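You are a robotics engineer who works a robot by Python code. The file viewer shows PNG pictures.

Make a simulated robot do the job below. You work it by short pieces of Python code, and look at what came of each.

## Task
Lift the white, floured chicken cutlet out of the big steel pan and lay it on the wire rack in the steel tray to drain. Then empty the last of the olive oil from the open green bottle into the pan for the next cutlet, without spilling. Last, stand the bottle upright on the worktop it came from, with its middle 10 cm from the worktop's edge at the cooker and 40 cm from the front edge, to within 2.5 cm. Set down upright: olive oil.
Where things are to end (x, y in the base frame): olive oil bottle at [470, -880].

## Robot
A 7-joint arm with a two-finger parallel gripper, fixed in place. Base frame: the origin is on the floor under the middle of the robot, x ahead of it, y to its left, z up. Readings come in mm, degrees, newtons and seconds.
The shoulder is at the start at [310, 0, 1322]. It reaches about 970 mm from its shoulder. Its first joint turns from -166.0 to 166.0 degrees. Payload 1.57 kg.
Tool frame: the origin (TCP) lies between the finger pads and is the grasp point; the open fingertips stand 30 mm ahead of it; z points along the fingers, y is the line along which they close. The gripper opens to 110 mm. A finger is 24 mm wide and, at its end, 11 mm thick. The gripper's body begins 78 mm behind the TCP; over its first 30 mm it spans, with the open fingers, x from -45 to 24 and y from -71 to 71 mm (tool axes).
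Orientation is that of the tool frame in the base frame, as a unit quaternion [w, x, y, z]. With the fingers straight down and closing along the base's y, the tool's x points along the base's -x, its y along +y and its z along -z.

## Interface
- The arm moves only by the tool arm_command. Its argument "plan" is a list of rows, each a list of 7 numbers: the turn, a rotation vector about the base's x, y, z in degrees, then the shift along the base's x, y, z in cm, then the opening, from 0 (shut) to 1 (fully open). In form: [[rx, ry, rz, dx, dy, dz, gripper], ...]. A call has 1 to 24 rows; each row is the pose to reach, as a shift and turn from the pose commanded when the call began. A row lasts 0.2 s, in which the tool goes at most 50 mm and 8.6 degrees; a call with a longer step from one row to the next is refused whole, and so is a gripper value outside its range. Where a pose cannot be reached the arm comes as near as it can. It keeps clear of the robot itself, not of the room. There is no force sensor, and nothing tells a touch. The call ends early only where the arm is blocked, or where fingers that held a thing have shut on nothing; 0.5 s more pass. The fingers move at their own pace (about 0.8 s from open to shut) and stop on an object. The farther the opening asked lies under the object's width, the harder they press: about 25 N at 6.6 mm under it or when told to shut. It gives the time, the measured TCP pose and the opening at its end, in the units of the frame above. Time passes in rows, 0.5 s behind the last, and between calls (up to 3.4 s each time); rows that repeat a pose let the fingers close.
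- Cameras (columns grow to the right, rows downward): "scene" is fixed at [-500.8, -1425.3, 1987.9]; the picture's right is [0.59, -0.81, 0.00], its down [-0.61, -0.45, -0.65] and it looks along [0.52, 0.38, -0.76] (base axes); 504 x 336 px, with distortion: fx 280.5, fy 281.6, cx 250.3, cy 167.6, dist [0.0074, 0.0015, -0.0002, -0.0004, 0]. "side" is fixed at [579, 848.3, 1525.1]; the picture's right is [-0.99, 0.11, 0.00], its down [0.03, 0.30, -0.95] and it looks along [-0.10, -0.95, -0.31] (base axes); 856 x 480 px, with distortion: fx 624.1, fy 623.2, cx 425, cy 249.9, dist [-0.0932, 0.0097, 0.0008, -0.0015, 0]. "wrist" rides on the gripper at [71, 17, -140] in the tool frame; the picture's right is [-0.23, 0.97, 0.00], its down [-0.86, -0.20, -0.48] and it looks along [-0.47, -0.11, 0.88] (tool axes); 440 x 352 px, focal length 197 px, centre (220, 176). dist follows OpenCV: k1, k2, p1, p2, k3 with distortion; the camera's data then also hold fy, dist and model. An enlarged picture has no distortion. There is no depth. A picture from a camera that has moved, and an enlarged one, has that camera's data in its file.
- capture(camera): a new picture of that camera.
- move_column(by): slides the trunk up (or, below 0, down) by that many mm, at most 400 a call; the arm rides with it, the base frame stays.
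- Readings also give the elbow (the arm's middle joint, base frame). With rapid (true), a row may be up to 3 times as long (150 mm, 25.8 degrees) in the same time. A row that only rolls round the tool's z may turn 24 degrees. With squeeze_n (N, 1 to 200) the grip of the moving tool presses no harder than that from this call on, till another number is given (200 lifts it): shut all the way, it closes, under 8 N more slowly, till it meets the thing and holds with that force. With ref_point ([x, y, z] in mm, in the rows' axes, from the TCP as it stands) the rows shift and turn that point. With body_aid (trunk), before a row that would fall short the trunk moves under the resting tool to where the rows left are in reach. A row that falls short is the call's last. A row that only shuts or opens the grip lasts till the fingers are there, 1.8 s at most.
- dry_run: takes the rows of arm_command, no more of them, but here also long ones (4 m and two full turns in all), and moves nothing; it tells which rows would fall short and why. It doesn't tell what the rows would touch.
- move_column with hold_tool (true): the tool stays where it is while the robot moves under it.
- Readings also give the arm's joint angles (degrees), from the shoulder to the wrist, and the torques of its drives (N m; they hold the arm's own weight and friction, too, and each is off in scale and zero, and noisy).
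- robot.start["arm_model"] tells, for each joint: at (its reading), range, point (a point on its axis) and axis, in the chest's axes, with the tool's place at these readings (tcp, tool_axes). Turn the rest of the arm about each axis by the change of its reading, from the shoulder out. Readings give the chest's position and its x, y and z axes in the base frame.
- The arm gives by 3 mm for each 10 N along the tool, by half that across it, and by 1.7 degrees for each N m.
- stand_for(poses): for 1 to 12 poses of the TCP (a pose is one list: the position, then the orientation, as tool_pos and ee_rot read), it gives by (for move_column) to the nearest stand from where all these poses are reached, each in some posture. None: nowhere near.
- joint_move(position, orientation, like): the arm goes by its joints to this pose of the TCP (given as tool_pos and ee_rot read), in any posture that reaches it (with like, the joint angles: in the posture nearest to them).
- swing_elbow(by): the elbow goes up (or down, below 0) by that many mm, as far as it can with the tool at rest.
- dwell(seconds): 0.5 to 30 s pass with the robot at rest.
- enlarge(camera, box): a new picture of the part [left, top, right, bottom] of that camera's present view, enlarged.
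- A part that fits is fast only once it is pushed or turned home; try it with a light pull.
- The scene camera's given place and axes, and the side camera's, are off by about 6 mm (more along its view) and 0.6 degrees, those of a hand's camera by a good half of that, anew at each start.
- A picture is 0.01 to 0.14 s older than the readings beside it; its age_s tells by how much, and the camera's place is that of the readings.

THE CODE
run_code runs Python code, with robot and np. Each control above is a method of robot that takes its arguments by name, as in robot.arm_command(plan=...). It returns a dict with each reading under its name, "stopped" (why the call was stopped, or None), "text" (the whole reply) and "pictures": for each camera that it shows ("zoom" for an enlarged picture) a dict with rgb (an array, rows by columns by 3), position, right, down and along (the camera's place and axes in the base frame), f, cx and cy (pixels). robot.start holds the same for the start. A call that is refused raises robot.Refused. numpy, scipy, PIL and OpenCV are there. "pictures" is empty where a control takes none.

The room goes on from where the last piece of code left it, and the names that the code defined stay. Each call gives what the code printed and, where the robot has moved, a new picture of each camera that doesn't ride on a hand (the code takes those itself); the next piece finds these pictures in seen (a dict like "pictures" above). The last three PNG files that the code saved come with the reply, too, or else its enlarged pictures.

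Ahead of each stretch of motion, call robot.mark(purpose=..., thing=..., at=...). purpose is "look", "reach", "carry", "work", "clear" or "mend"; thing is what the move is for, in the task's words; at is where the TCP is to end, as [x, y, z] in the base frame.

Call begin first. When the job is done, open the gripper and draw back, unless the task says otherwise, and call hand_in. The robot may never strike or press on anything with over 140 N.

Request:
begin()

```text
The code runs in /workdir/runs/start0.
clock: 0.0
tool_pos: [20.2, -423.6, 1294.7]
ee_rot: [0.0, 0.0, 1.0, 0.002]
finger_gap: 110.1
joint angles: [78.6, 109.4, 76.9, 91.8, 69.8, 101.7, 5.3]
joint torques: [0.09, 20.34, -9.25, -1.6, 0.07, -0.09, 0.11]
elbow: [345.2, -358.6, 1455.1]
trunk travel left (down, up): [-497.0, 113.0]
chest position: [309.9, -0.7, 1320.9]
chest axes: [[1.0, 0.0002, -0.0001], [-0.0002, 1.0, 0.0008], [0.0001, -0.0008, 1.0]]
at 0 s; pictures: scene, side
```

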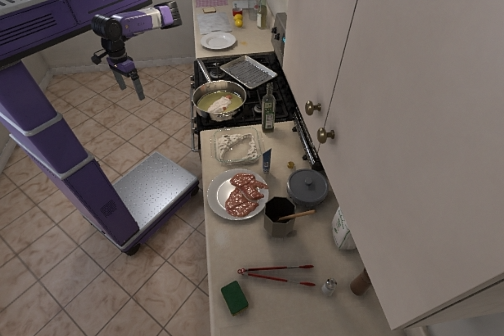

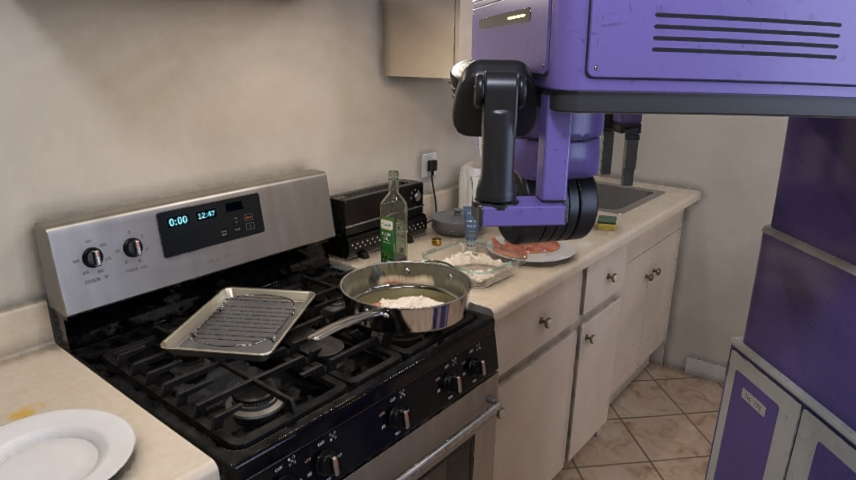

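```python
from PIL import Image
import cv2
print(robot.start.keys())
print(robot.start['text'])
print(robot.start['arm_model'])
for k,v in robot.start['pictures'].items():
    print(k,{a:b for a,b in v.items() if a!='rgb'})
def save(p,name,s=1):
    im=Image.fromarray(np.asarray(p['rgb']).astype(np.uint8))
    if s!=1: im=im.resize((int(im.width*s),int(im.height*s)),Image.LANCZOS)
    im.save(name)
z1=robot.enlarge(camera='scene',box=[180,45,300,145])['pictures']['zoom']
z2=robot.enlarge(camera='side',box=[290,160,510,350])['pictures']['zoom']
w0=robot.capture(camera='wrist')['pictures']['wrist']
for z in (z1,z2,w0): print({a:b for a,b in z.items() if a!='rgb'}, z['rgb'].shape)
save(z1,'z1.png');save(z2,'z2.png');save(w0,'w0.png',2)
```

```text
dict_keys(['stopped', 'text', 'clock', 'tool_pos', 'ee_rot', 'finger_gap', 'joint angles', 'joint torques', 'elbow', 'trunk travel left (down, up)', 'chest position', 'chest axes', 'pictures', 'arm_model'])
clock: 0.0
tool_pos: [20.2, -423.6, 1294.7]
ee_rot: [0.0, 0.0, 1.0, 0.002]
finger_gap: 110.1
joint angles: [78.6, 109.4, 76.9, 91.8, 69.8, 101.7, 5.3]
joint torques: [0.09, 20.34, -9.25, -1.6, 0.07, -0.09, 0.11]
elbow: [345.2, -358.6, 1455.1]
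trunk travel left (down, up): [-497.0, 113.0]
chest position: [309.9, -0.7, 1320.9]
chest axes: [[1.0, 0.0002, -0.0001], [-0.0002, 1.0, 0.0008], [0.0001, -0.0008, 1.0]]
{'at': [78.55, 109.4, 76.95, 91.79, 69.76, 101.66, 5.33], 'range': [[-164.0, 164.0], [-84.0, 124.0], [-147.0, 147.0], [2.0, 147.0], [-164.0, 164.0], [-115.0, 115.0], [-172.0, 172.0]], 'point': [[-0.2, 1.2, 100.8], [-0.2, 1.1, 0.8], [21.3, -104.7, 38.9], [34.4, -356.1, 136.0], [-65.2, -401.2, 170.8], [-289.6, -422.0, 217.4], [-289.6, -422.1, 147.4]], 'axis': [[0.0001, -0.0008, -1.0], [-0.9801, -0.1985, 0.0], [0.1872, -0.9242, 0.333], [-0.1571, -0.3628, -0.9186], [-0.9751, -0.0907, 0.2025], [0.0927, -0.9957, 0.0008], [-0.0003, -0.0008, -1.0]], 'slides': [False, False, False, False, False, False, False], 'tcp': [-289.7, -422.2, -25.6], 'tool_axes': [[-1.0, 0.0001, 0.0003], [0.0001, 1.0, -0.0008], [-0.0003, -0.0008, -1.0]]}
scene {'position': array([ -500.8, -1425.3,  1987.9]), 'right': array([ 0.5922, -0.8058,  0.    ]), 'down': array([-0.6148, -0.4518, -0.6465]), 'along': array([ 0.5209,  0.3828, -0.7629]), 'f': 280.5, 'cx': 250.3, 'cy': 167.6, 'fy': 281.6, 'dist': array([ 0.0074,  0.0015, -0.0002, -0.0004,  0.    ]), 'model': 'radial', 'age_s': 0.102}
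wrist {'position': array([ -51.1, -407.4, 1433.6]), 'right': array([0.2273, 0.9739, 0.001 ]), 'down': array([ 0.8555, -0.2001,  0.4776]), 'along': array([ 0.4652, -0.1077, -0.8786]), 'f': 196.6, 'cx': 220.0, 'cy': 176.0, 'age_s': 0.038}
side {'position': array([ 579. ,  848.3, 1525.1]), 'right': array([-0.9944,  0.1057,  0.    ]), 'down': array([ 0.0323,  0.3037, -0.9522]), 'along': array([-0.1006, -0.9469, -0.3054]), 'f': 624.1, 'cx': 425.0, 'cy': 249.9, 'fy': 623.2, 'dist': array([-0.0932,  0.0097,  0.0008, -0.0015,  0.    ]), 'model': 'radial', 'age_s': 0.054}
{'position': array([ -500.8, -1425.3,  1987.9]), 'right': array([ 0.5922, -0.8058,  0.    ]), 'down': array([-0.6148, -0.4518, -0.6465]), 'along': array([ 0.5209,  0.3828, -0.7629]), 'f': 936.4, 'cx': 286.2, 'cy': 406.7, 'age_s': 0.102} (332, 504, 3)
{'position': array([ 579. ,  848.3, 1525.1]), 'right': array([-0.9944,  0.1057,  0.    ]), 'down': array([ 0.0323,  0.3037, -0.9522]), 'along': array([-0.1006, -0.9469, -0.3054]), 'f': 1562.4, 'cx': 490.8, 'cy': 226.6, 'age_s': 0.054} (479, 856, 3)
{'position': array([ -51.1, -407.4, 1433.6]), 'right': array([0.2273, 0.9739, 0.001 ]), 'down': array([ 0.8555, -0.2001,  0.4776]), 'along': array([ 0.4652, -0.1077, -0.8786]), 'f': 196.6, 'cx': 220.0, 'cy': 176.0, 'age_s': 0.038} (352, 440, 3)
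at 0 s; pictures: z1.png, z2.png, w0.png
```

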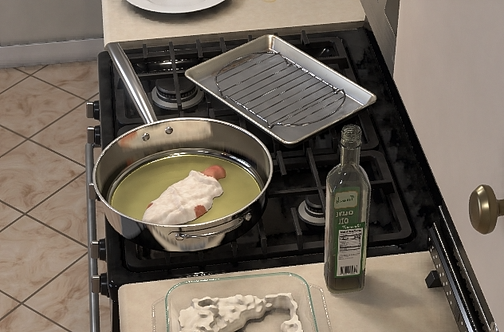

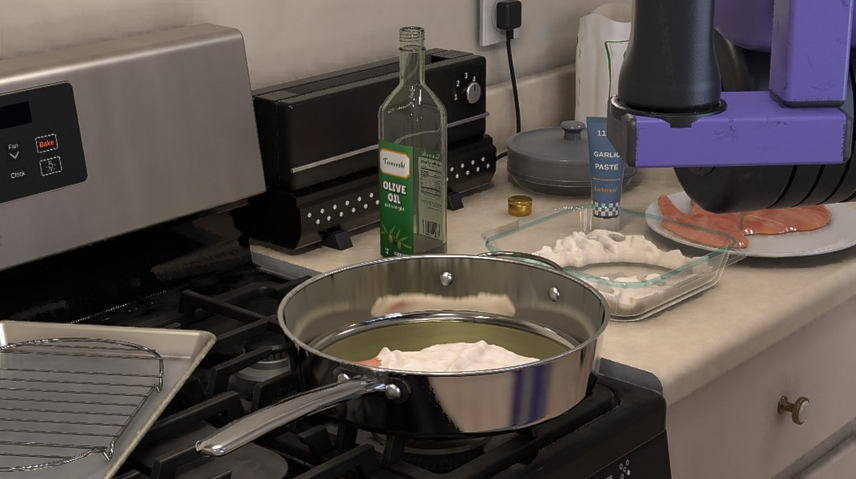

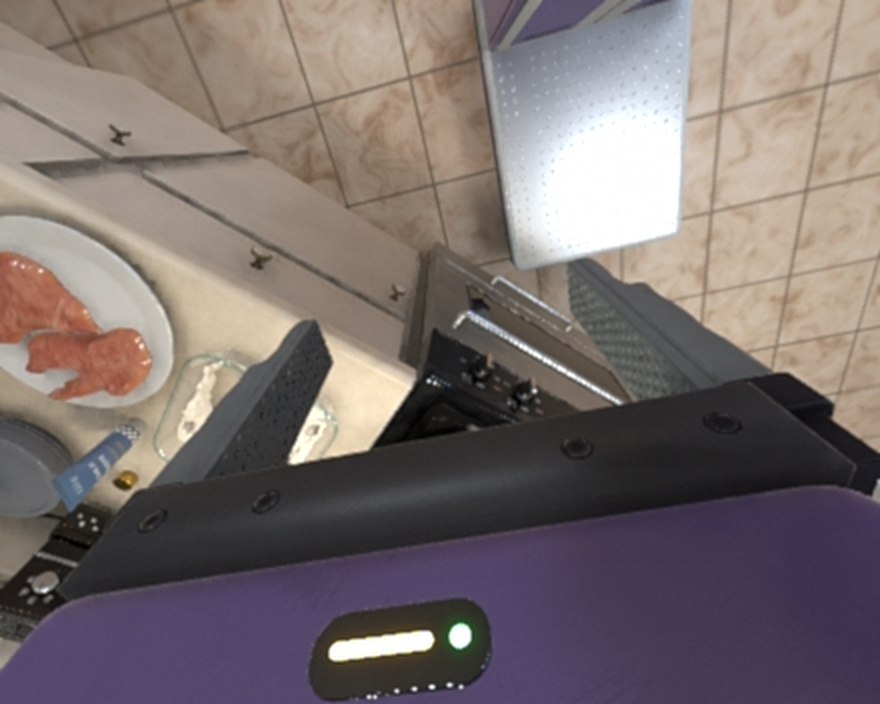

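```python
from scipy.spatial.transform import Rotation as R, Slerp
def ray(p,u,v):
    x=(u-p['cx'])/p['f']; y=(v-p['cy'])/p.get('fy',p['f'])
    if 'dist' in p:
        K=np.array([[p['f'],0,p['cx']],[0,p['fy'],p['cy']],[0,0,1.]])
        x,y=cv2.undistortPoints(np.array([[[u,v]]],float),K,np.array(p['dist']))[0,0]
    d=np.array(p['right'])*x+np.array(p['down'])*y+np.array(p['along'])
    return np.array(p['position'],float),d/np.linalg.norm(d)
def onz(p,u,v,z):
    o,d=ray(p,u,v); return o+d*(z-o[2])/d[2]
def tri(*obs):
    A=np.zeros((3,3));b=np.zeros(3);rs=[]
    for p,u,v in obs:
        o,d=ray(p,u,v);M=np.eye(3)-np.outer(d,d);A+=M;b+=M@o;rs.append((o,M))
    x=np.linalg.solve(A,b)
    return x.round(1),[round(float(np.linalg.norm(M@(x-o))),1) for o,M in rs]
def proj(p,X):
    X=np.atleast_2d(X)-np.array(p['position'])
    c=np.stack([X@p['right'],X@p['down'],X@p['along']],1)
    if 'dist' in p:
        K=np.array([[p['f'],0,p['cx']],[0,p['fy'],p['cy']],[0,0,1.]])
        return cv2.projectPoints(c,np.zeros(3),np.zeros(3),K,np.array(p['dist']))[0][:,0]
    return np.stack([p['cx']+p['f']*c[:,0]/c[:,2],p['cy']+p['f']*c[:,1]/c[:,2]],1)
np.set_printoptions(suppress=True,precision=3,linewidth=150)
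print('mouth',tri((z1,351,130),(z2,412,30)))
print('handle end',tri((z1,113,45),(z2,205,448)))
print('tray corner',tri((z1,376,98),(z2,214,335)))
print('cutlet pink',tri((z1,218,170),(z2,362,362)))
def zoom(cam,box): return robot.enlarge(camera=cam,box=box)['pictures']['zoom']
za=zoom('scene',[185,72,260,122]); zb=zoom('side',[335,255,480,337]); zc=zoom('side',[150,270,330,370])
save(za,'za.png',2);save(zb,'zb.png');save(zc,'zc.png')
```

```text
mouth (array([ 491.3, -807.9, 1218.6]), [5.1, 5.1])
handle end (array([ 673.7, -143.1, 1054.8]), [3.4, 3.4])
tray corner (array([ 754. , -644.1, 1006. ]), [82.9, 82.9])
cutlet pink (array([ 561.7, -486.3,  972.8]), [7.0, 7.0])
at 0 s; pictures: za.png, zb.png, zc.png
```

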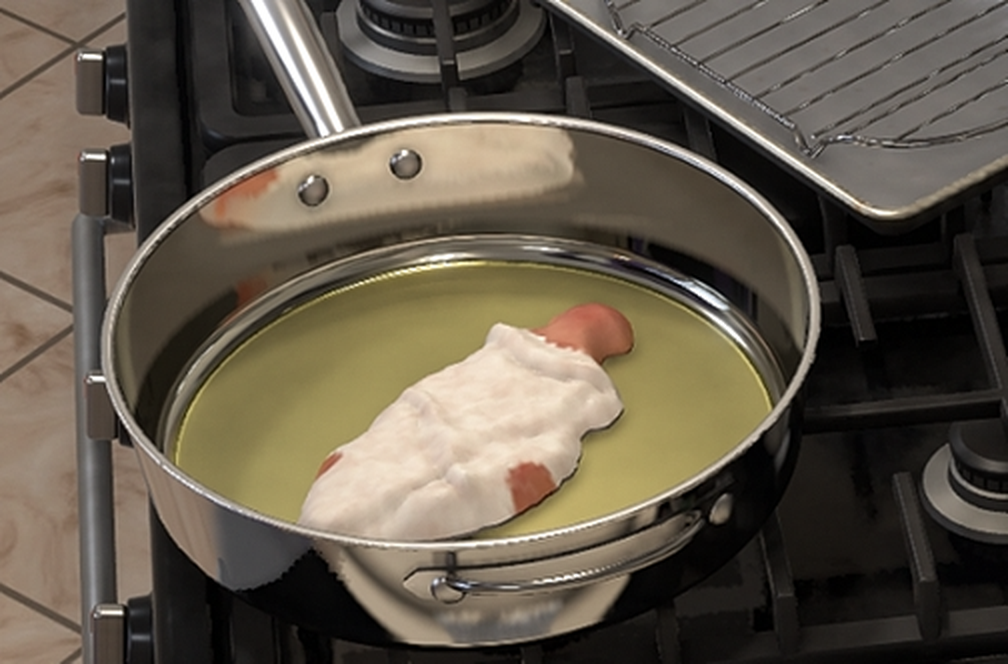

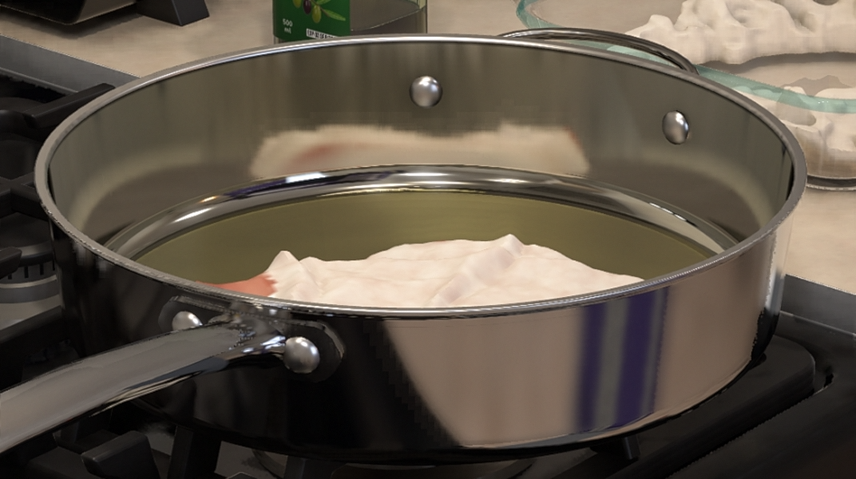

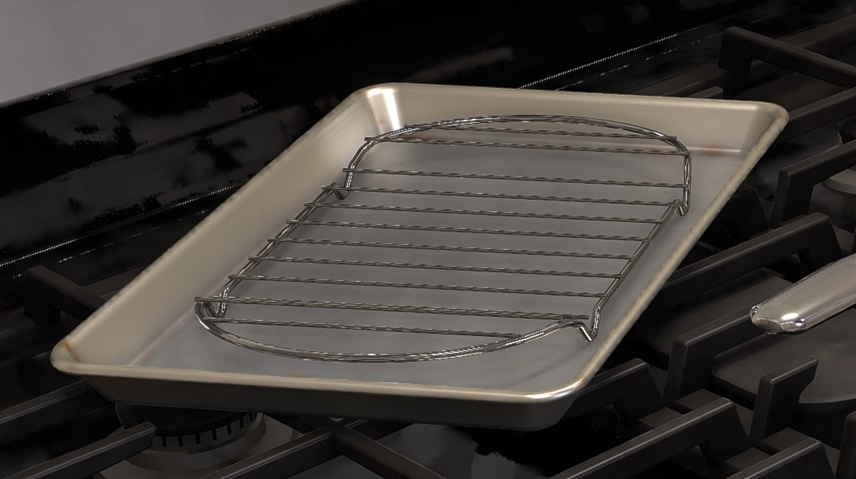

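```python
zd=zoom('scene',[214,50,284,96]); ze=zoom('scene',[235,78,315,138]); zf=zoom('side',[330,162,470,272])
save(zd,'zd.png',2);save(ze,'ze.png',2);save(zf,'zf.png',2)
from scipy.optimize import least_squares
def h(u,v,s=2): return ((u+.5)/s-.5,(v+.5)/s-.5)
rimA=[h(*p) for p in [(107,340),(130,270),(200,203),(300,148),(460,118),(600,130),(720,172),(795,245),(815,310),(785,405),(700,478),(560,532),(420,546),(300,530),(190,475),(125,410)]]
rimB=[(40,175),(80,110),(200,63),(420,38),(600,52),(740,98),(801,170),(760,235),(640,287),(420,312),(230,295),(100,250)]
def res(q,sets):
    return [np.linalg.norm(onz(p,u,v,q[2])[:2]-q[:2])-q[3] for p,S in sets for u,v in S]
s=least_squares(res,[480,-470,1030,150],args=([(za,rimA),(zb,rimB)],));print(s.x,s.fun)
for z in (1010,1020,1030,1040):
    for st in ([(za,rimA)],[(zb,rimB)]):
        s=least_squares(lambda q:res([q[0],q[1],z,q[2]],st),[480,-470,150]);print(z,s.x,np.std(s.fun))
```

```text
[ 484.97  -477.876 1020.984  151.195] [-0.724 -0.006 -0.97   3.145  4.457  4.157  5.826  3.778  2.855  2.528  1.408  1.164  1.136  0.864 -3.017 -1.69  -7.473 -3.703 -3.791 -3.702 -1.202
 -0.515  0.989  2.093  2.815 -0.577 -3.363 -6.484]
1010 [ 499.063 -467.852  154.615] 1.0877608525155371
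1010 [ 479.152 -505.435  152.304] 1.373641427562185
1020 [ 488.838 -477.643  153.033] 1.0766374160443886
1020 [ 481.091 -479.154  149.347] 1.346973956633041
1030 [ 478.614 -487.434  151.452] 1.0655139795731796
1030 [ 483.029 -452.873  146.39 ] 1.3203064857038318
1040 [ 468.389 -497.225  149.871] 1.054390543102003
1040 [ 484.968 -426.592  143.433] 1.2936390147746615
at 0 s; pictures: zd.png, ze.png, zf.png
```

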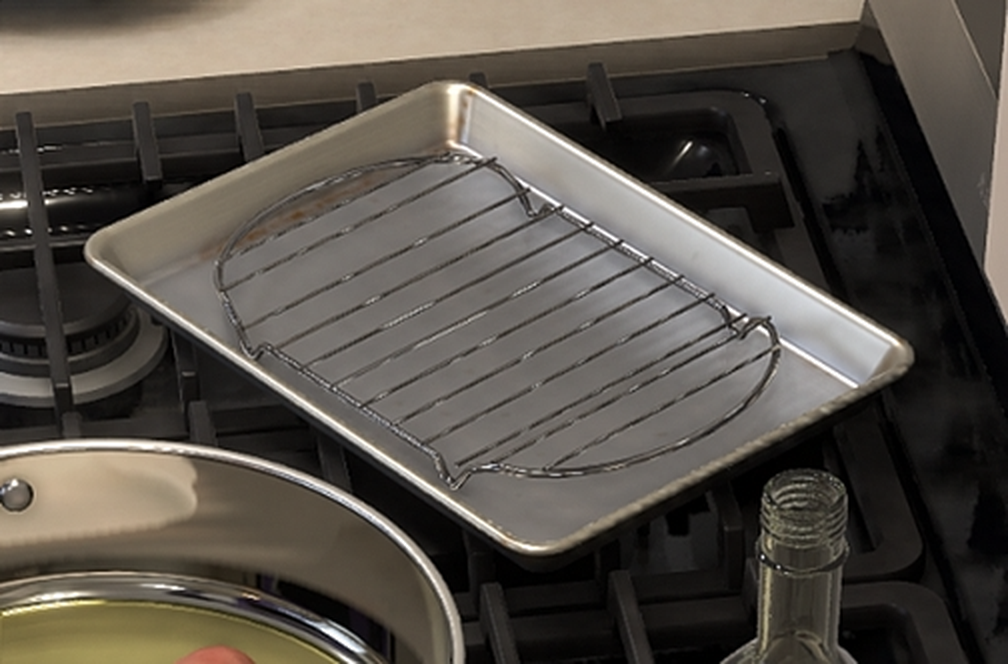

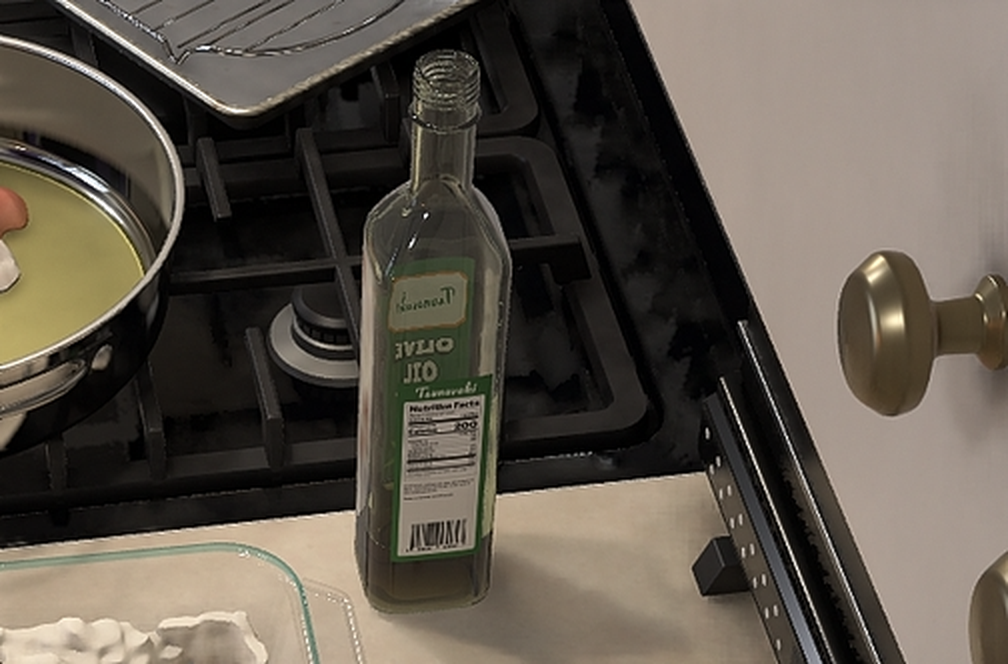

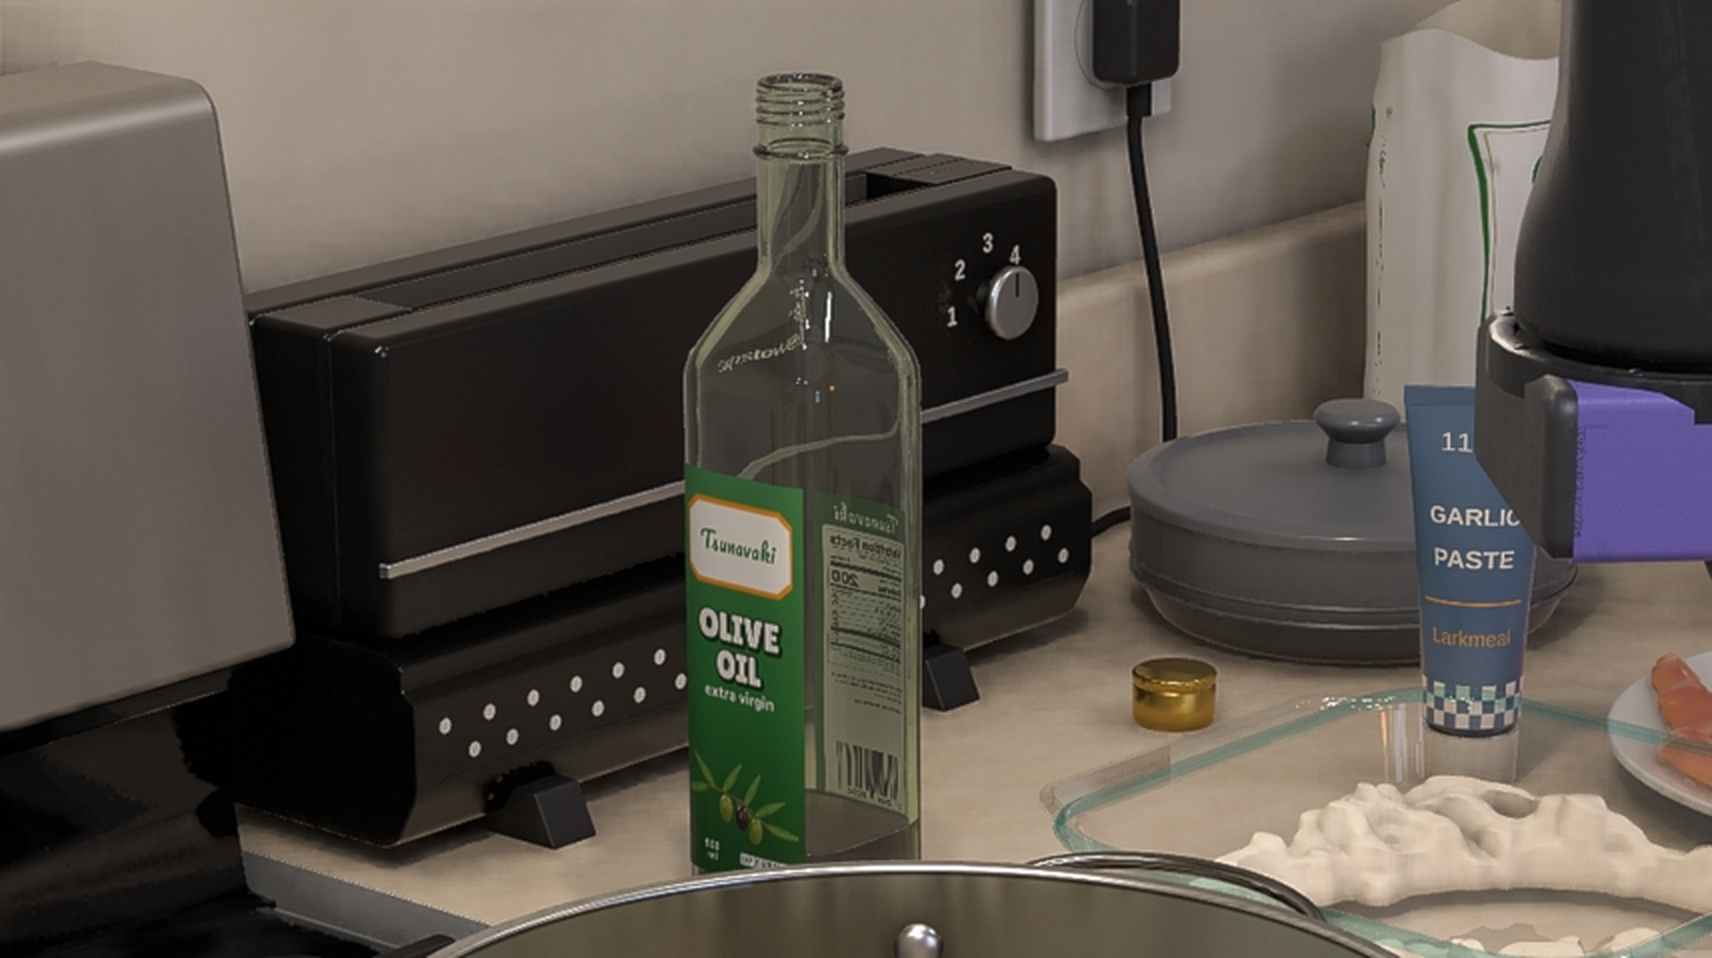

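```python
print('tray', tri((zd,*h(530,548)),(zc,781,109)), tri((zd,*h(908,355)),(zc,372,87)), tri((zd,*h(452,85)),(zc,56,361)), tri((zd,*h(90,250)),(zc,562,395)))
print('feet', tri((zd,*h(455,485)),(zc,683,212)), tri((zd,*h(253,355)),(zc,590,339)), tri((zd,*h(530,214)),(zc,217,315)), tri((zd,*h(737,335)),(zc,341,197)))
print('toaster foot', tri((ze,*h(700,596)),(zf,*h(595,834))), tri((ze,*h(692,563)),(zf,*h(557,848))))
zg=zoom('scene',[95,45,175,105]); zh=zoom('side',[570,105,680,195]); zi=zoom('scene',[190,115,340,215])
save(zg,'zg.png',2);save(zh,'zh.png');save(zi,'zi.png',2)
```

```text
tray (array([ 698.7, -544.6,  981. ]), [4.4, 4.4]) (array([ 913.3, -597.3,  983.6]), [6.7, 6.7]) (array([ 982.3, -288.5,  984.1]), [6.9, 6.9]) (array([ 768.6, -238.2,  980.9]), [5.5, 5.5])
feet (array([ 743. , -470.2,  959.1]), [5.2, 5.2]) (array([ 770.6, -332.8,  959.8]), [5.4, 5.4]) (array([ 938.3, -368.2,  963.9]), [6.2, 6.2]) (array([ 912.8, -505.5,  961. ]), [6.7, 6.7])
toaster foot (array([ 558.9, -932.5,  934.4]), [3.6, 3.6]) (array([ 573.5, -917.8,  935.9]), [5.3, 5.3])
at 0 s; pictures: zg.png, zh.png, zi.png
```

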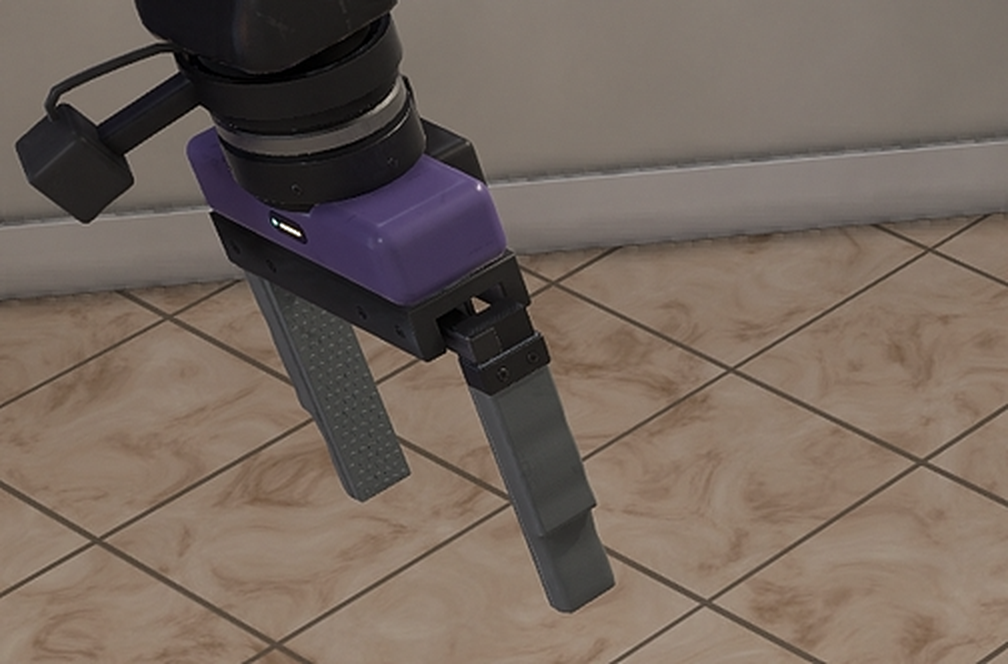

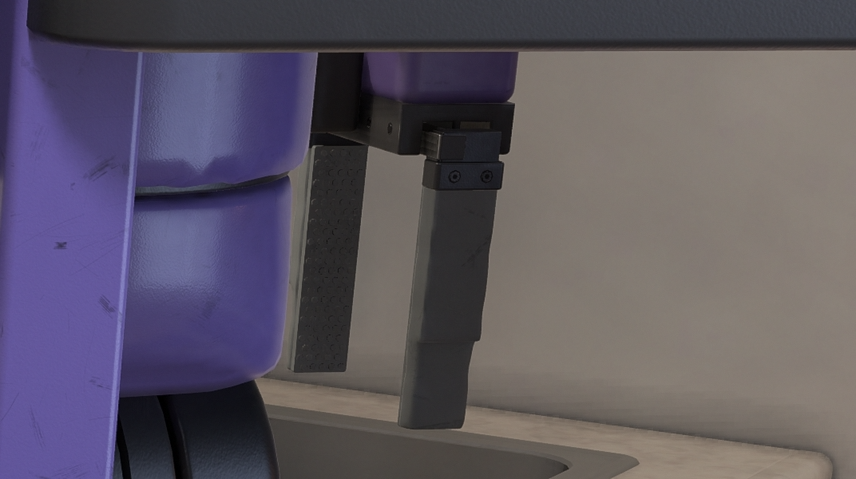

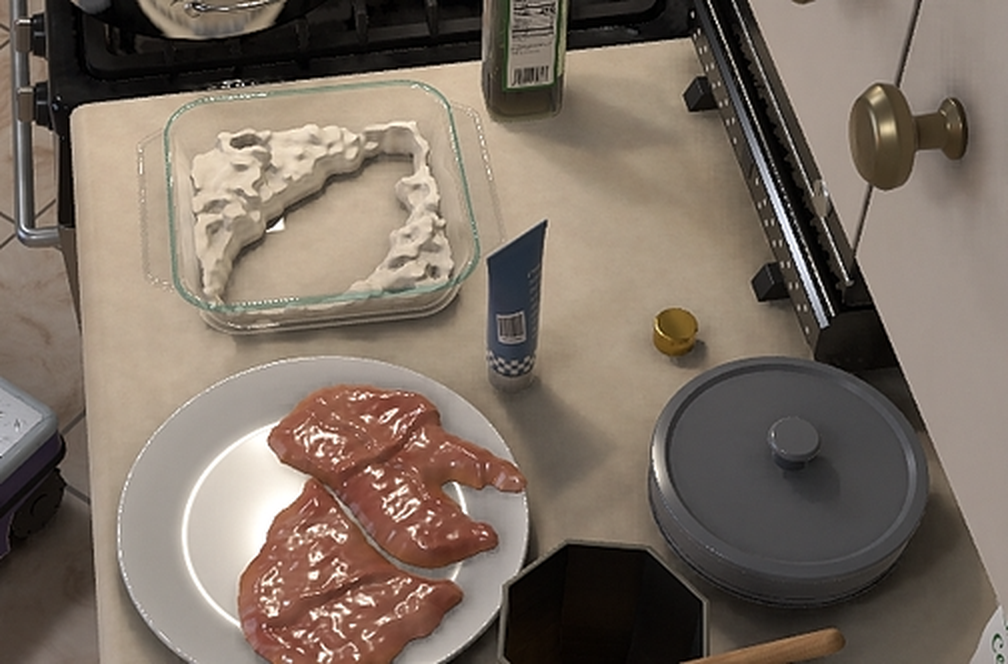

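```python
known=[('scene',zg,h(386.5,488),(20.2,-368.6,1264.7)),('scene',zg,h(591,599),(20.2,-488.6,1264.7)),
('side',zh,(320.5,371.5),(20.2,-478.6,1264.7)),('side',zh,(435,428.5),(20.2,-358.6,1264.7))]
for c,p,uv,X in known:
    print(c,proj(p,X),uv,p['f'])
print(proj(w0,[[20.2-12,-478.6,1264.7],[20.2+12,-478.6,1264.7],[20.2-12,-368.6,1264.7],[20.2+12,-368.6,1264.7]])*2+.5)
pairs={
'mouth':[('scene',ze,h(447,68)),('side',zf,h(800,80))],
't1':[('scene',zd,h(530,548)),('side',zc,(781,109))],
't2':[('scene',zd,h(908,355)),('side',zc,(372,87))],
't3':[('scene',zd,h(452,85)),('side',zc,(56,361))],
't4':[('scene',zd,h(90,250)),('side',zc,(562,395))],
'f1':[('scene',zd,h(455,485)),('side',zc,(683,212))],
'f2':[('scene',zd,h(253,355)),('side',zc,(590,339))],
'f3':[('scene',zd,h(530,214)),('side',zc,(217,315))],
'f4':[('scene',zd,h(737,335)),('side',zc,(341,197))],
'tf':[('scene',ze,h(700,596)),('side',zf,h(595,834))],
'cap':[('scene',zi,h(676,323)),('side',zf,h(1174,668)),('wrist',w0,h(122,481))],
'knob':[('scene',zi,h(794,437)),('side',zf,h(1356,408))],
'tube':[('scene',zi,h(547,219)),('side',zf,h(1406,386)),('wrist',w0,h(70,511))],
'tube2':[('scene',zi,h(486,258)),('wrist',w0,h(53,478))],
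'cutpk':[('scene',za,h(497,325)),('side',zb,(284,252))],
}
known+= [('wrist',w0,h(316,321),(8.2,-478.6,1264.7)),('wrist',w0,h(332,361),(32.2,-478.6,1264.7)),('wrist',w0,h(568,263),(8.2,-368.6,1264.7)),('wrist',w0,h(569,306),(32.2,-368.6,1264.7))]
def adj(p,q):
    B=np.stack([p['right'],p['down'],p['along']],1)
    B2=B@R.from_rotvec(np.radians(q[:3])).as_matrix()
    r=dict(p);r['right'],r['down'],r['along']=B2.T;r['position']=np.array(p['position'])+B@q[3:6]
    return r
cams=['scene','side','wrist']
def BA():
    names=list(pairs)
    x0=np.concatenate([np.zeros(18)]+[tri(*[(p,*uv) for c,p,uv in pairs[n]])[0] for n in names])
    def f(x):
        Q={c:x[6*i:6*i+6] for i,c in enumerate(cams)};r=[]
        for c in cams:
            k=.55 if c=='wrist' else 1
            r+=list(Q[c]/np.array([.4,.4,.4,4,4,7])/k)
        def e(c,p,uv,X):
            sg={'scene':.0008,'side':.0006,'wrist':.004}[c]*p['f']
            return list((proj(adj(p,Q[c]),X)[0]-uv)/sg)
        for c,p,uv,X in known: r+=e(c,p,uv,X)
        for i,n in enumerate(names):
            for c,p,uv in pairs[n]: r+=e(c,p,uv,x[18+3*i:21+3*i])
        return np.array(r)
    s=least_squares(f,x0,loss='soft_l1')
    Q={c:s.x[6*i:6*i+6] for i,c in enumerate(cams)}
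    P={n:s.x[18+3*i:21+3*i] for i,n in enumerate(names)}
    print(Q);print(np.round(s.fun,1))
    for n in P: print(n,P[n].round(1))
    return Q,P
Q,P=BA()
S=lambda p:adj(p,Q['scene']);D=lambda p:adj(p,Q['side']);W=lambda p:adj(p,Q['wrist'])
s=least_squares(res,[480,-470,1030,150],args=([(S(za),rimA),(D(zb),rimB)],));print(s.x,np.std(s.fun))
```

```text
scene [[200.878 257.664]] (193.0, 243.75) 1560.6
scene [[301.749 312.948]] (295.25, 299.25) 1560.6
side [[338.662 365.008]] (320.5, 371.5) 3209.4
side [[455.61 421.03]] (435, 428.5) 3209.4
[[320.535 318.911]
 [338.42  362.276]
 [557.445 266.219]
 [562.032 315.607]]
{'scene': array([-0.505, -0.037,  0.311, -0.217, -0.133,  9.219]), 'side': array([-0.079,  0.196, -0.195,  0.878, -2.128, -8.637]), 'wrist': array([-0.185, -0.152, -0.074, -0.061, -0.353,  8.456])}
[ -1.3  -0.1   0.8  -0.1  -0.    1.3  -0.2   0.5  -0.5   0.2  -0.5  -1.2  -0.8  -0.7  -0.3  -0.   -0.2   2.2   0.1   0.    0.   -0.2  -0.1  -0.
   0.2  -0.2   0.   -2.8   1.9   0.7  -1.9  -1.    0.2   4.7  -0.1   0.1  -0.1  -0.1   0.2  -0.2   0.1   0.1  -0.    0.1  -0.   -0.    0.   -0.1
   0.    0.   -0.4   0.6  -0.2  -0.2  -0.2   0.3  -0.2  -0.1  -0.3   0.4  -0.2  -0.2   0.2  -0.3   0.1   0.1  -0.1   0.2  -0.1  -0.1   0.1  -0.1
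   0.1   0.1  -0.3   0.2  -0.1   0.2  -0.4   1.4   0.2  -0.3   0.4   0.3  -0.3   0.1  -0.7  -0.4  -0.1  -1.   -0.1   0.2   0.1   0.6   2.3 -12.1
   1.    0.6]
mouth [ 482.1 -818.3 1215.1]
t1 [ 691.5 -554.9  971.8]
t2 [ 907.6 -606.4  972.4]
t3 [ 979.5 -298.3  970.7]
t4 [ 763.4 -249.5  968.9]
f1 [ 736.3 -480.6  948.7]
f2 [ 764.8 -343.6  948.3]
f3 [ 934.5 -378.1  951.3]
f4 [ 907.5 -514.9  949.1]
tf [ 549.3 -939.7  927.8]
cap [  331.7 -1055.3   947.2]
knob [  242.4 -1190.1  1010.9]
tube [ 260.2 -982.1 1072.1]
tube2 [ 208.4 -968.3 1070.1]
cutpk [ 529.1 -466.   987.5]
[ 474.631 -491.6   1014.578  150.72 ] 1.0997040750210574
at 0 s; pictures: none, as the robot has not moved
```

```python
known=known[:4]; pairs.pop('tube2')
Q,P=BA()
s=least_squares(res,[480,-470,1030,150],args=([(S(za),rimA),(D(zb),rimB)],));print(s.x,np.std(s.fun)); pan=s.x
oilA=[h(*p) for p in [(178,450),(200,395),(260,335),(340,290),(470,262),(600,278),(700,325),(768,400)]]
oilB=[(150,258),(230,217),(330,197),(430,191),(540,198),(640,222),(700,252)]
s=least_squares(res,[480,-470,960,130],args=([(S(za),oilA),(D(zb),oilB)],));print('oil',s.x,np.std(s.fun))
def ortho(p,z,x0,x1,y0,y1,sc=2,step=50):
    xs=np.arange(x0,x1,1/sc);ys=np.arange(y1,y0,-1/sc)
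    X,Y=np.meshgrid(xs,ys);uv=proj(p,np.stack([X.ravel(),Y.ravel(),np.full(X.size,z)],1)).astype(np.float32)
    im=cv2.remap(np.asarray(p['rgb']).astype(np.uint8),uv[:,0].reshape(X.shape),uv[:,1].reshape(X.shape),cv2.INTER_CUBIC)
    for x in range(int(np.ceil(x0/step)*step),x1,step):
        cv2.line(im,(int((x-x0)*sc),0),(int((x-x0)*sc),im.shape[0]),(0,255,255),1);cv2.putText(im,str(x),(int((x-x0)*sc)+2,12),0,.4,(255,255,0),1)
    for y in range(int(np.ceil(y0/step)*step),y1,step):
        cv2.line(im,(0,int((y1-y)*sc)),(im.shape[1],int((y1-y)*sc)),(0,255,255),1);cv2.putText(im,str(y),(2,int((y1-y)*sc)-2),0,.4,(255,255,0),1)
    return im
Image.fromarray(np.hstack([ortho(S(za),968,310,640,-660,-330),ortho(D(zb),975,310,640,-660,-330)])).save('o1.png')
Image.fromarray(ortho(S(zi),927,-50,700,-1250,-500,1.2)).save('o2.png')
```

```text
{'scene': array([-0.476,  0.042,  0.236, -0.201,  0.558,  5.744]), 'side': array([ 0.054,  0.179, -0.02 ,  1.241, -0.571, -7.027]), 'wrist': array([-0.056, -0.028, -0.022, -0.078,  0.129,  0.178])}
[ -1.2   0.1   0.6  -0.1   0.1   0.8   0.1   0.4  -0.1   0.3  -0.1  -1.   -0.3  -0.1  -0.1  -0.    0.1   0.    0.1   0.   -0.1  -0.1  -0.2   0.3
   0.3  -0.2  -0.2   0.3  -0.2  -0.3   0.2  -0.2   0.1   0.1  -0.    0.   -0.   -0.    0.   -0.1   0.    0.   -0.4   0.6  -0.2  -0.2  -0.2   0.3
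  -0.1  -0.1  -0.3   0.4  -0.2  -0.2   0.2  -0.3   0.1   0.2  -0.1   0.2  -0.1  -0.1   0.1  -0.2   0.1   0.1  -0.3   0.2  -0.1   0.2  -0.4   1.9
   0.2  -0.2   0.3   0.2  -0.2   0.3  -0.6  -0.9   0.2  -0.8   2.2 -12.1   1.    0.6]
mouth [ 481.5 -820.3 1217.4]
t1 [ 691.6 -557.   974. ]
t2 [ 907.6 -608.7  975.2]
t3 [ 979.6 -300.4  973.1]
t4 [ 763.6 -251.3  970.7]
f1 [ 736.5 -482.7  950.9]
f2 [ 765.1 -345.5  950.3]
f3 [ 934.6 -380.3  953.9]
f4 [ 907.6 -517.2  951.8]
tf [ 549.3 -942.2  930.5]
cap [  331.5 -1057.9   949.5]
knob [  242.  -1192.7  1013.4]
tube [ 259.5 -984.8 1074.5]
cutpk [ 529.3 -467.8  989.1]
[ 474.839 -493.376 1016.102  151.002] 1.2989549059707528
oil [ 473.823 -493.621  953.012  129.166] 1.4182620326189919
at 0 s; pictures: o1.png, o2.png
```

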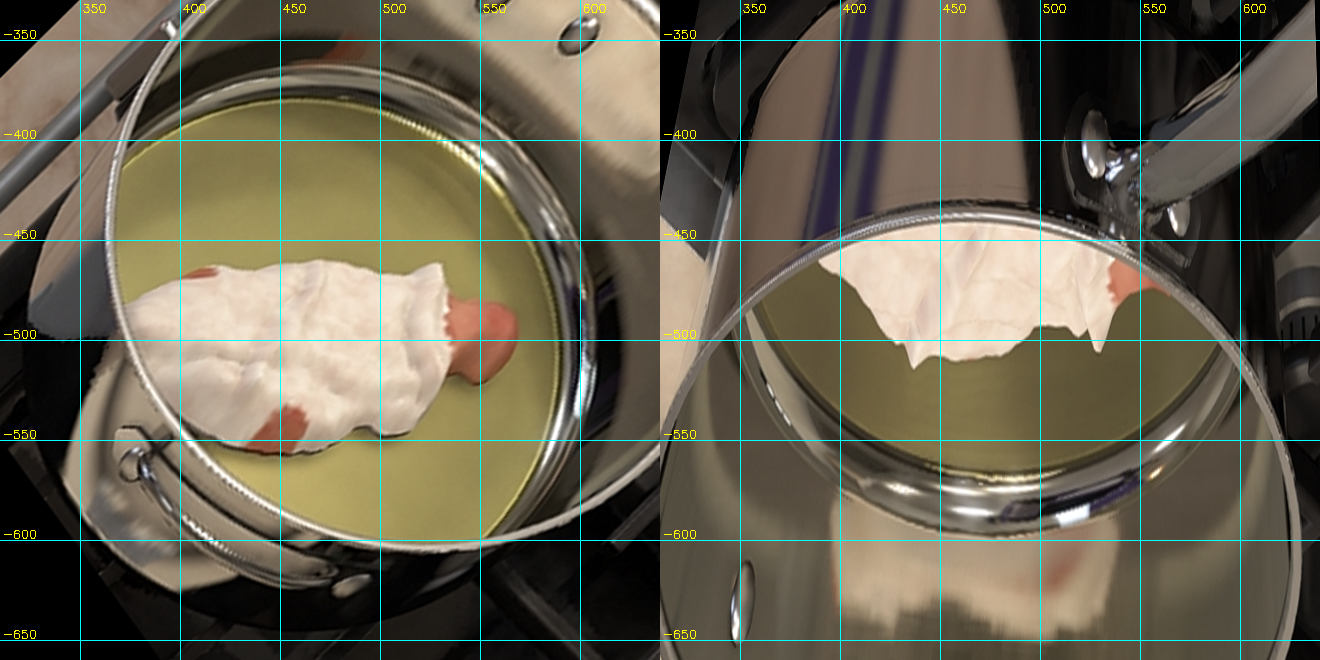

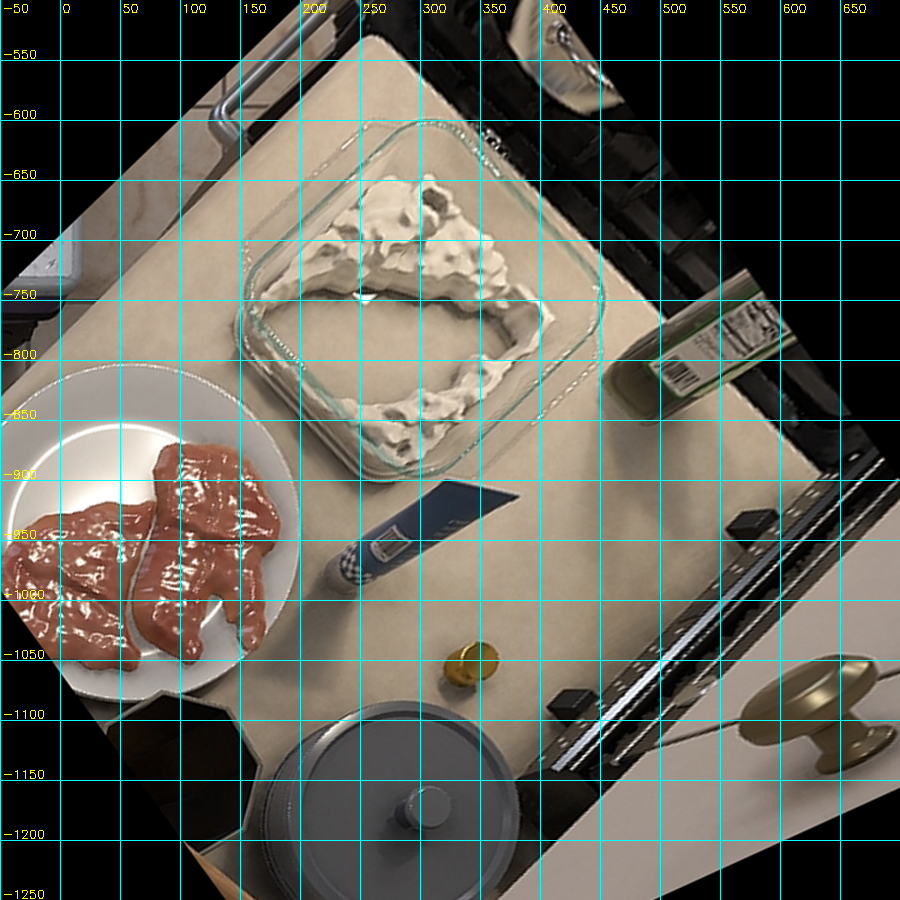

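```python
# rack wire ends
print('wire',tri((S(zd),*h(772,318)),(D(zc),364,139)), tri((S(zd),*h(495,159)),(D(zc),196,299)), tri((S(zd),*h(563,206)),(D(zc),229,277)),tri((S(zd),*h(772,318)),(D(zc),344,170)))
print('cut peak2',tri((S(za),*h(447,470)),(D(zb),510,236)))
am=robot.start['arm_model']
def Rq(q): return R.from_quat([q[1],q[2],q[3],q[0]])
def qR(r): q=r.as_quat(); return [q[3],q[0],q[1],q[2]]
cur={'p':np.array(robot.start['tool_pos'],float),'R':Rq(robot.start['ee_rot']),'g':1.0}
Rdown=R.from_matrix(np.diag([-1.,1,-1]))
def yaw(a): return R.from_euler('z',a,degrees=True)
def rows(poses):
    return [[*map(float,np.degrees((r*cur['R'].inv()).as_rotvec())),*map(float,(np.array(p)-cur['p'])/10),float(g)] for p,r,g in poses]
def side_R(az,pitch):
    a=np.radians(az);t=np.radians(pitch)
    z=np.array([np.cos(a)*np.cos(t),np.sin(a)*np.cos(t),-np.sin(t)]);x=np.array([np.cos(a)*np.sin(t),np.sin(a)*np.sin(t),np.cos(t)])
    return R.from_matrix(np.stack([x,np.cross(z,x),z],1))
pl=[((462,-503,1080),Rdown,1),((462,-503,983),Rdown,1),((462,-503,1090),Rdown,1),((836,-431,1090),yaw(78)*Rdown,1),((836,-431,998),yaw(78)*Rdown,1),((836,-431,1090),yaw(78)*Rdown,1),
((400,-745,1120),side_R(-42,20),1),((482,-820,1075),side_R(-42,20),1)]
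r=robot.dry_run(plan=rows(pl));print(r['text'])
Image.fromarray(np.hstack([ortho(S(zd),965,670,1000,-630,-230,1.8),ortho(D(zc),965,670,1000,-630,-230,1.8)])).save('o1.png')
```

```text
wire (array([ 899.2, -541.1,  973.2]), [0.4, 0.4]) (array([ 936.6, -357.8,  972.9]), [0.3, 0.3]) (array([ 933.4, -399.8,  964.2]), [0.6, 0.6]) (array([ 910.2, -532.7,  962.3]), [2.9, 2.9])
cut peak2 (array([ 434.9, -514.8,  972.6]), [1.8, 1.8])
every row is in reach
at 0 s; pictures: scene, side, o1.png
```

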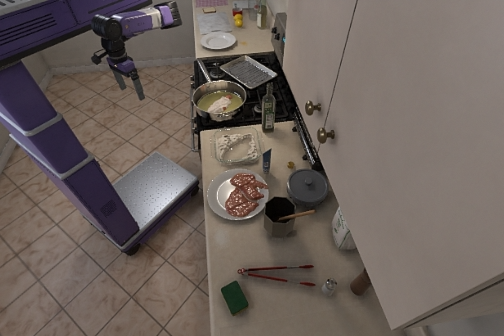

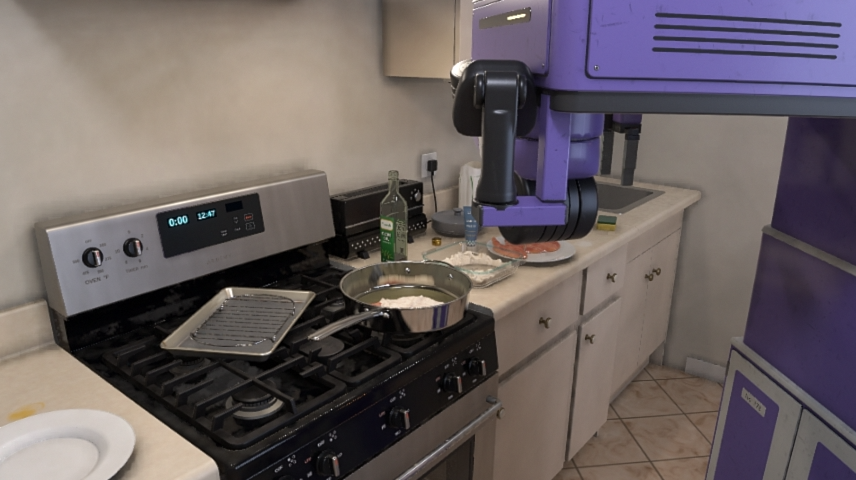

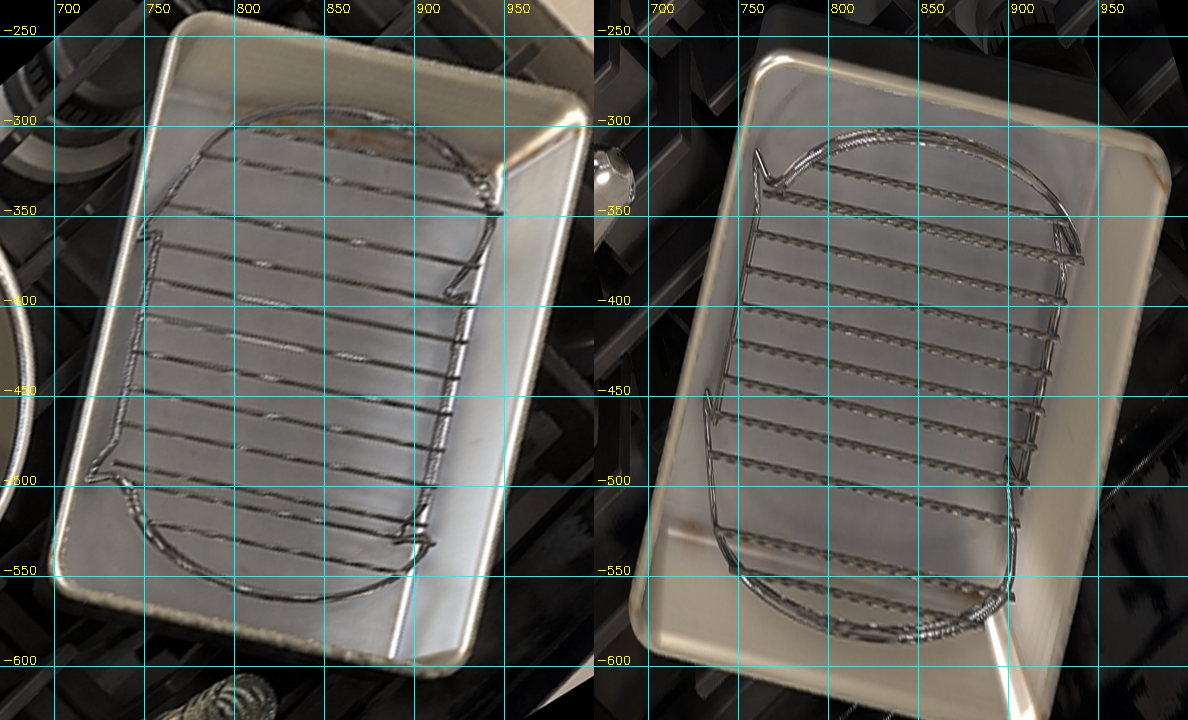

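```python
from scipy.interpolate import PchipInterpolator
def path(wps,v=40,w=7,n=None,ease=True):
    pts=[(cur['p'],cur['R'],cur['g'])]+[(np.array(p,float),r,g) for p,r,g in wps]
    T=[0]
    for a,b in zip(pts,pts[1:]):
        T.append(T[-1]+max(np.linalg.norm(b[0]-a[0])/v,np.degrees((b[1]*a[1].inv()).magnitude())/w,.2))
    fp=PchipInterpolator(T,np.array([p[0] for p in pts]));fr=Slerp(T,R.concatenate([p[1] for p in pts]))
    N=n or int(np.ceil(T[-1]))+(2 if ease else 0)
    while True:
        sp=np.ones(N)
        if ease and N>3: sp[0]=.4;sp[1]=.8;sp[-1]=.35;sp[-2]=min(sp[-2],.75)
        ts=np.clip(np.cumsum(sp)/sp.sum()*T[-1],0,T[-1])
        out=[(fp(t),fr(t),float(np.interp(t,T,[p[2] for p in pts]))) for t in ts]
        al=[pts[0]]+out
        if all(np.linalg.norm(b[0]-a[0])<49 and np.degrees((b[1]*a[1].inv()).magnitude())<8.4 for a,b in zip(al,al[1:])): return out
        N+=1
def run(poses,**k):
    global last
    for i in range(0,len(poses),24):
        ch=poses[i:i+24]
        last=robot.arm_command(plan=rows(ch),**k)
        cur['p'],cur['R'],cur['g']=np.array(ch[-1][0],float),ch[-1][1],ch[-1][2]
        if last['stopped']: break
    print(last['text'],'\ncmd',cur['p'],'rot err',np.degrees((Rq(last['ee_rot'])*cur['R'].inv()).as_rotvec()))
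    return last
robot.mark(purpose='reach',thing='chicken cutlet',at=[462,-503,983])
ps=path([((380,-495,1140),Rdown,1),((462,-503,1070),Rdown,1)]);print(len(ps))
run(ps)
w1=robot.capture(camera='wrist')['pictures']['wrist'];save(w1,'w1.png',2.5)
Image.fromarray(ortho(W(w1),962,310,640,-660,-330,2.5)).save('o1.png')
```

```text
15
clock: 4.0
tool_pos: [461.8, -503.9, 1070.1]
ee_rot: [0.0, 0.0, 1.0, -0.002]
finger_gap: 110.1
joint angles: [27.2, 89.9, 91.1, 99.5, 90.4, 88.8, 53.5]
joint torques: [0.37, 21.2, -10.52, 0.73, 0.09, -0.09, 0.1]
elbow: [634.8, -207.5, 1321.6]
joints allow a turn about the tool's z of: [110.0, -230.0]
trunk travel left (down, up): [-497.0, 113.0]
chest position: [310.4, -0.5, 1320.4]
chest axes: [[1.0, 0.0001, -0.0005], [-0.0001, 1.0, 0.0007], [0.0005, -0.0007, 1.0]] 
cmd [ 462. -503. 1070.] rot err [-0.229  0.     0.   ]
at 4 s; pictures: scene, side, w1.png, o1.png
```

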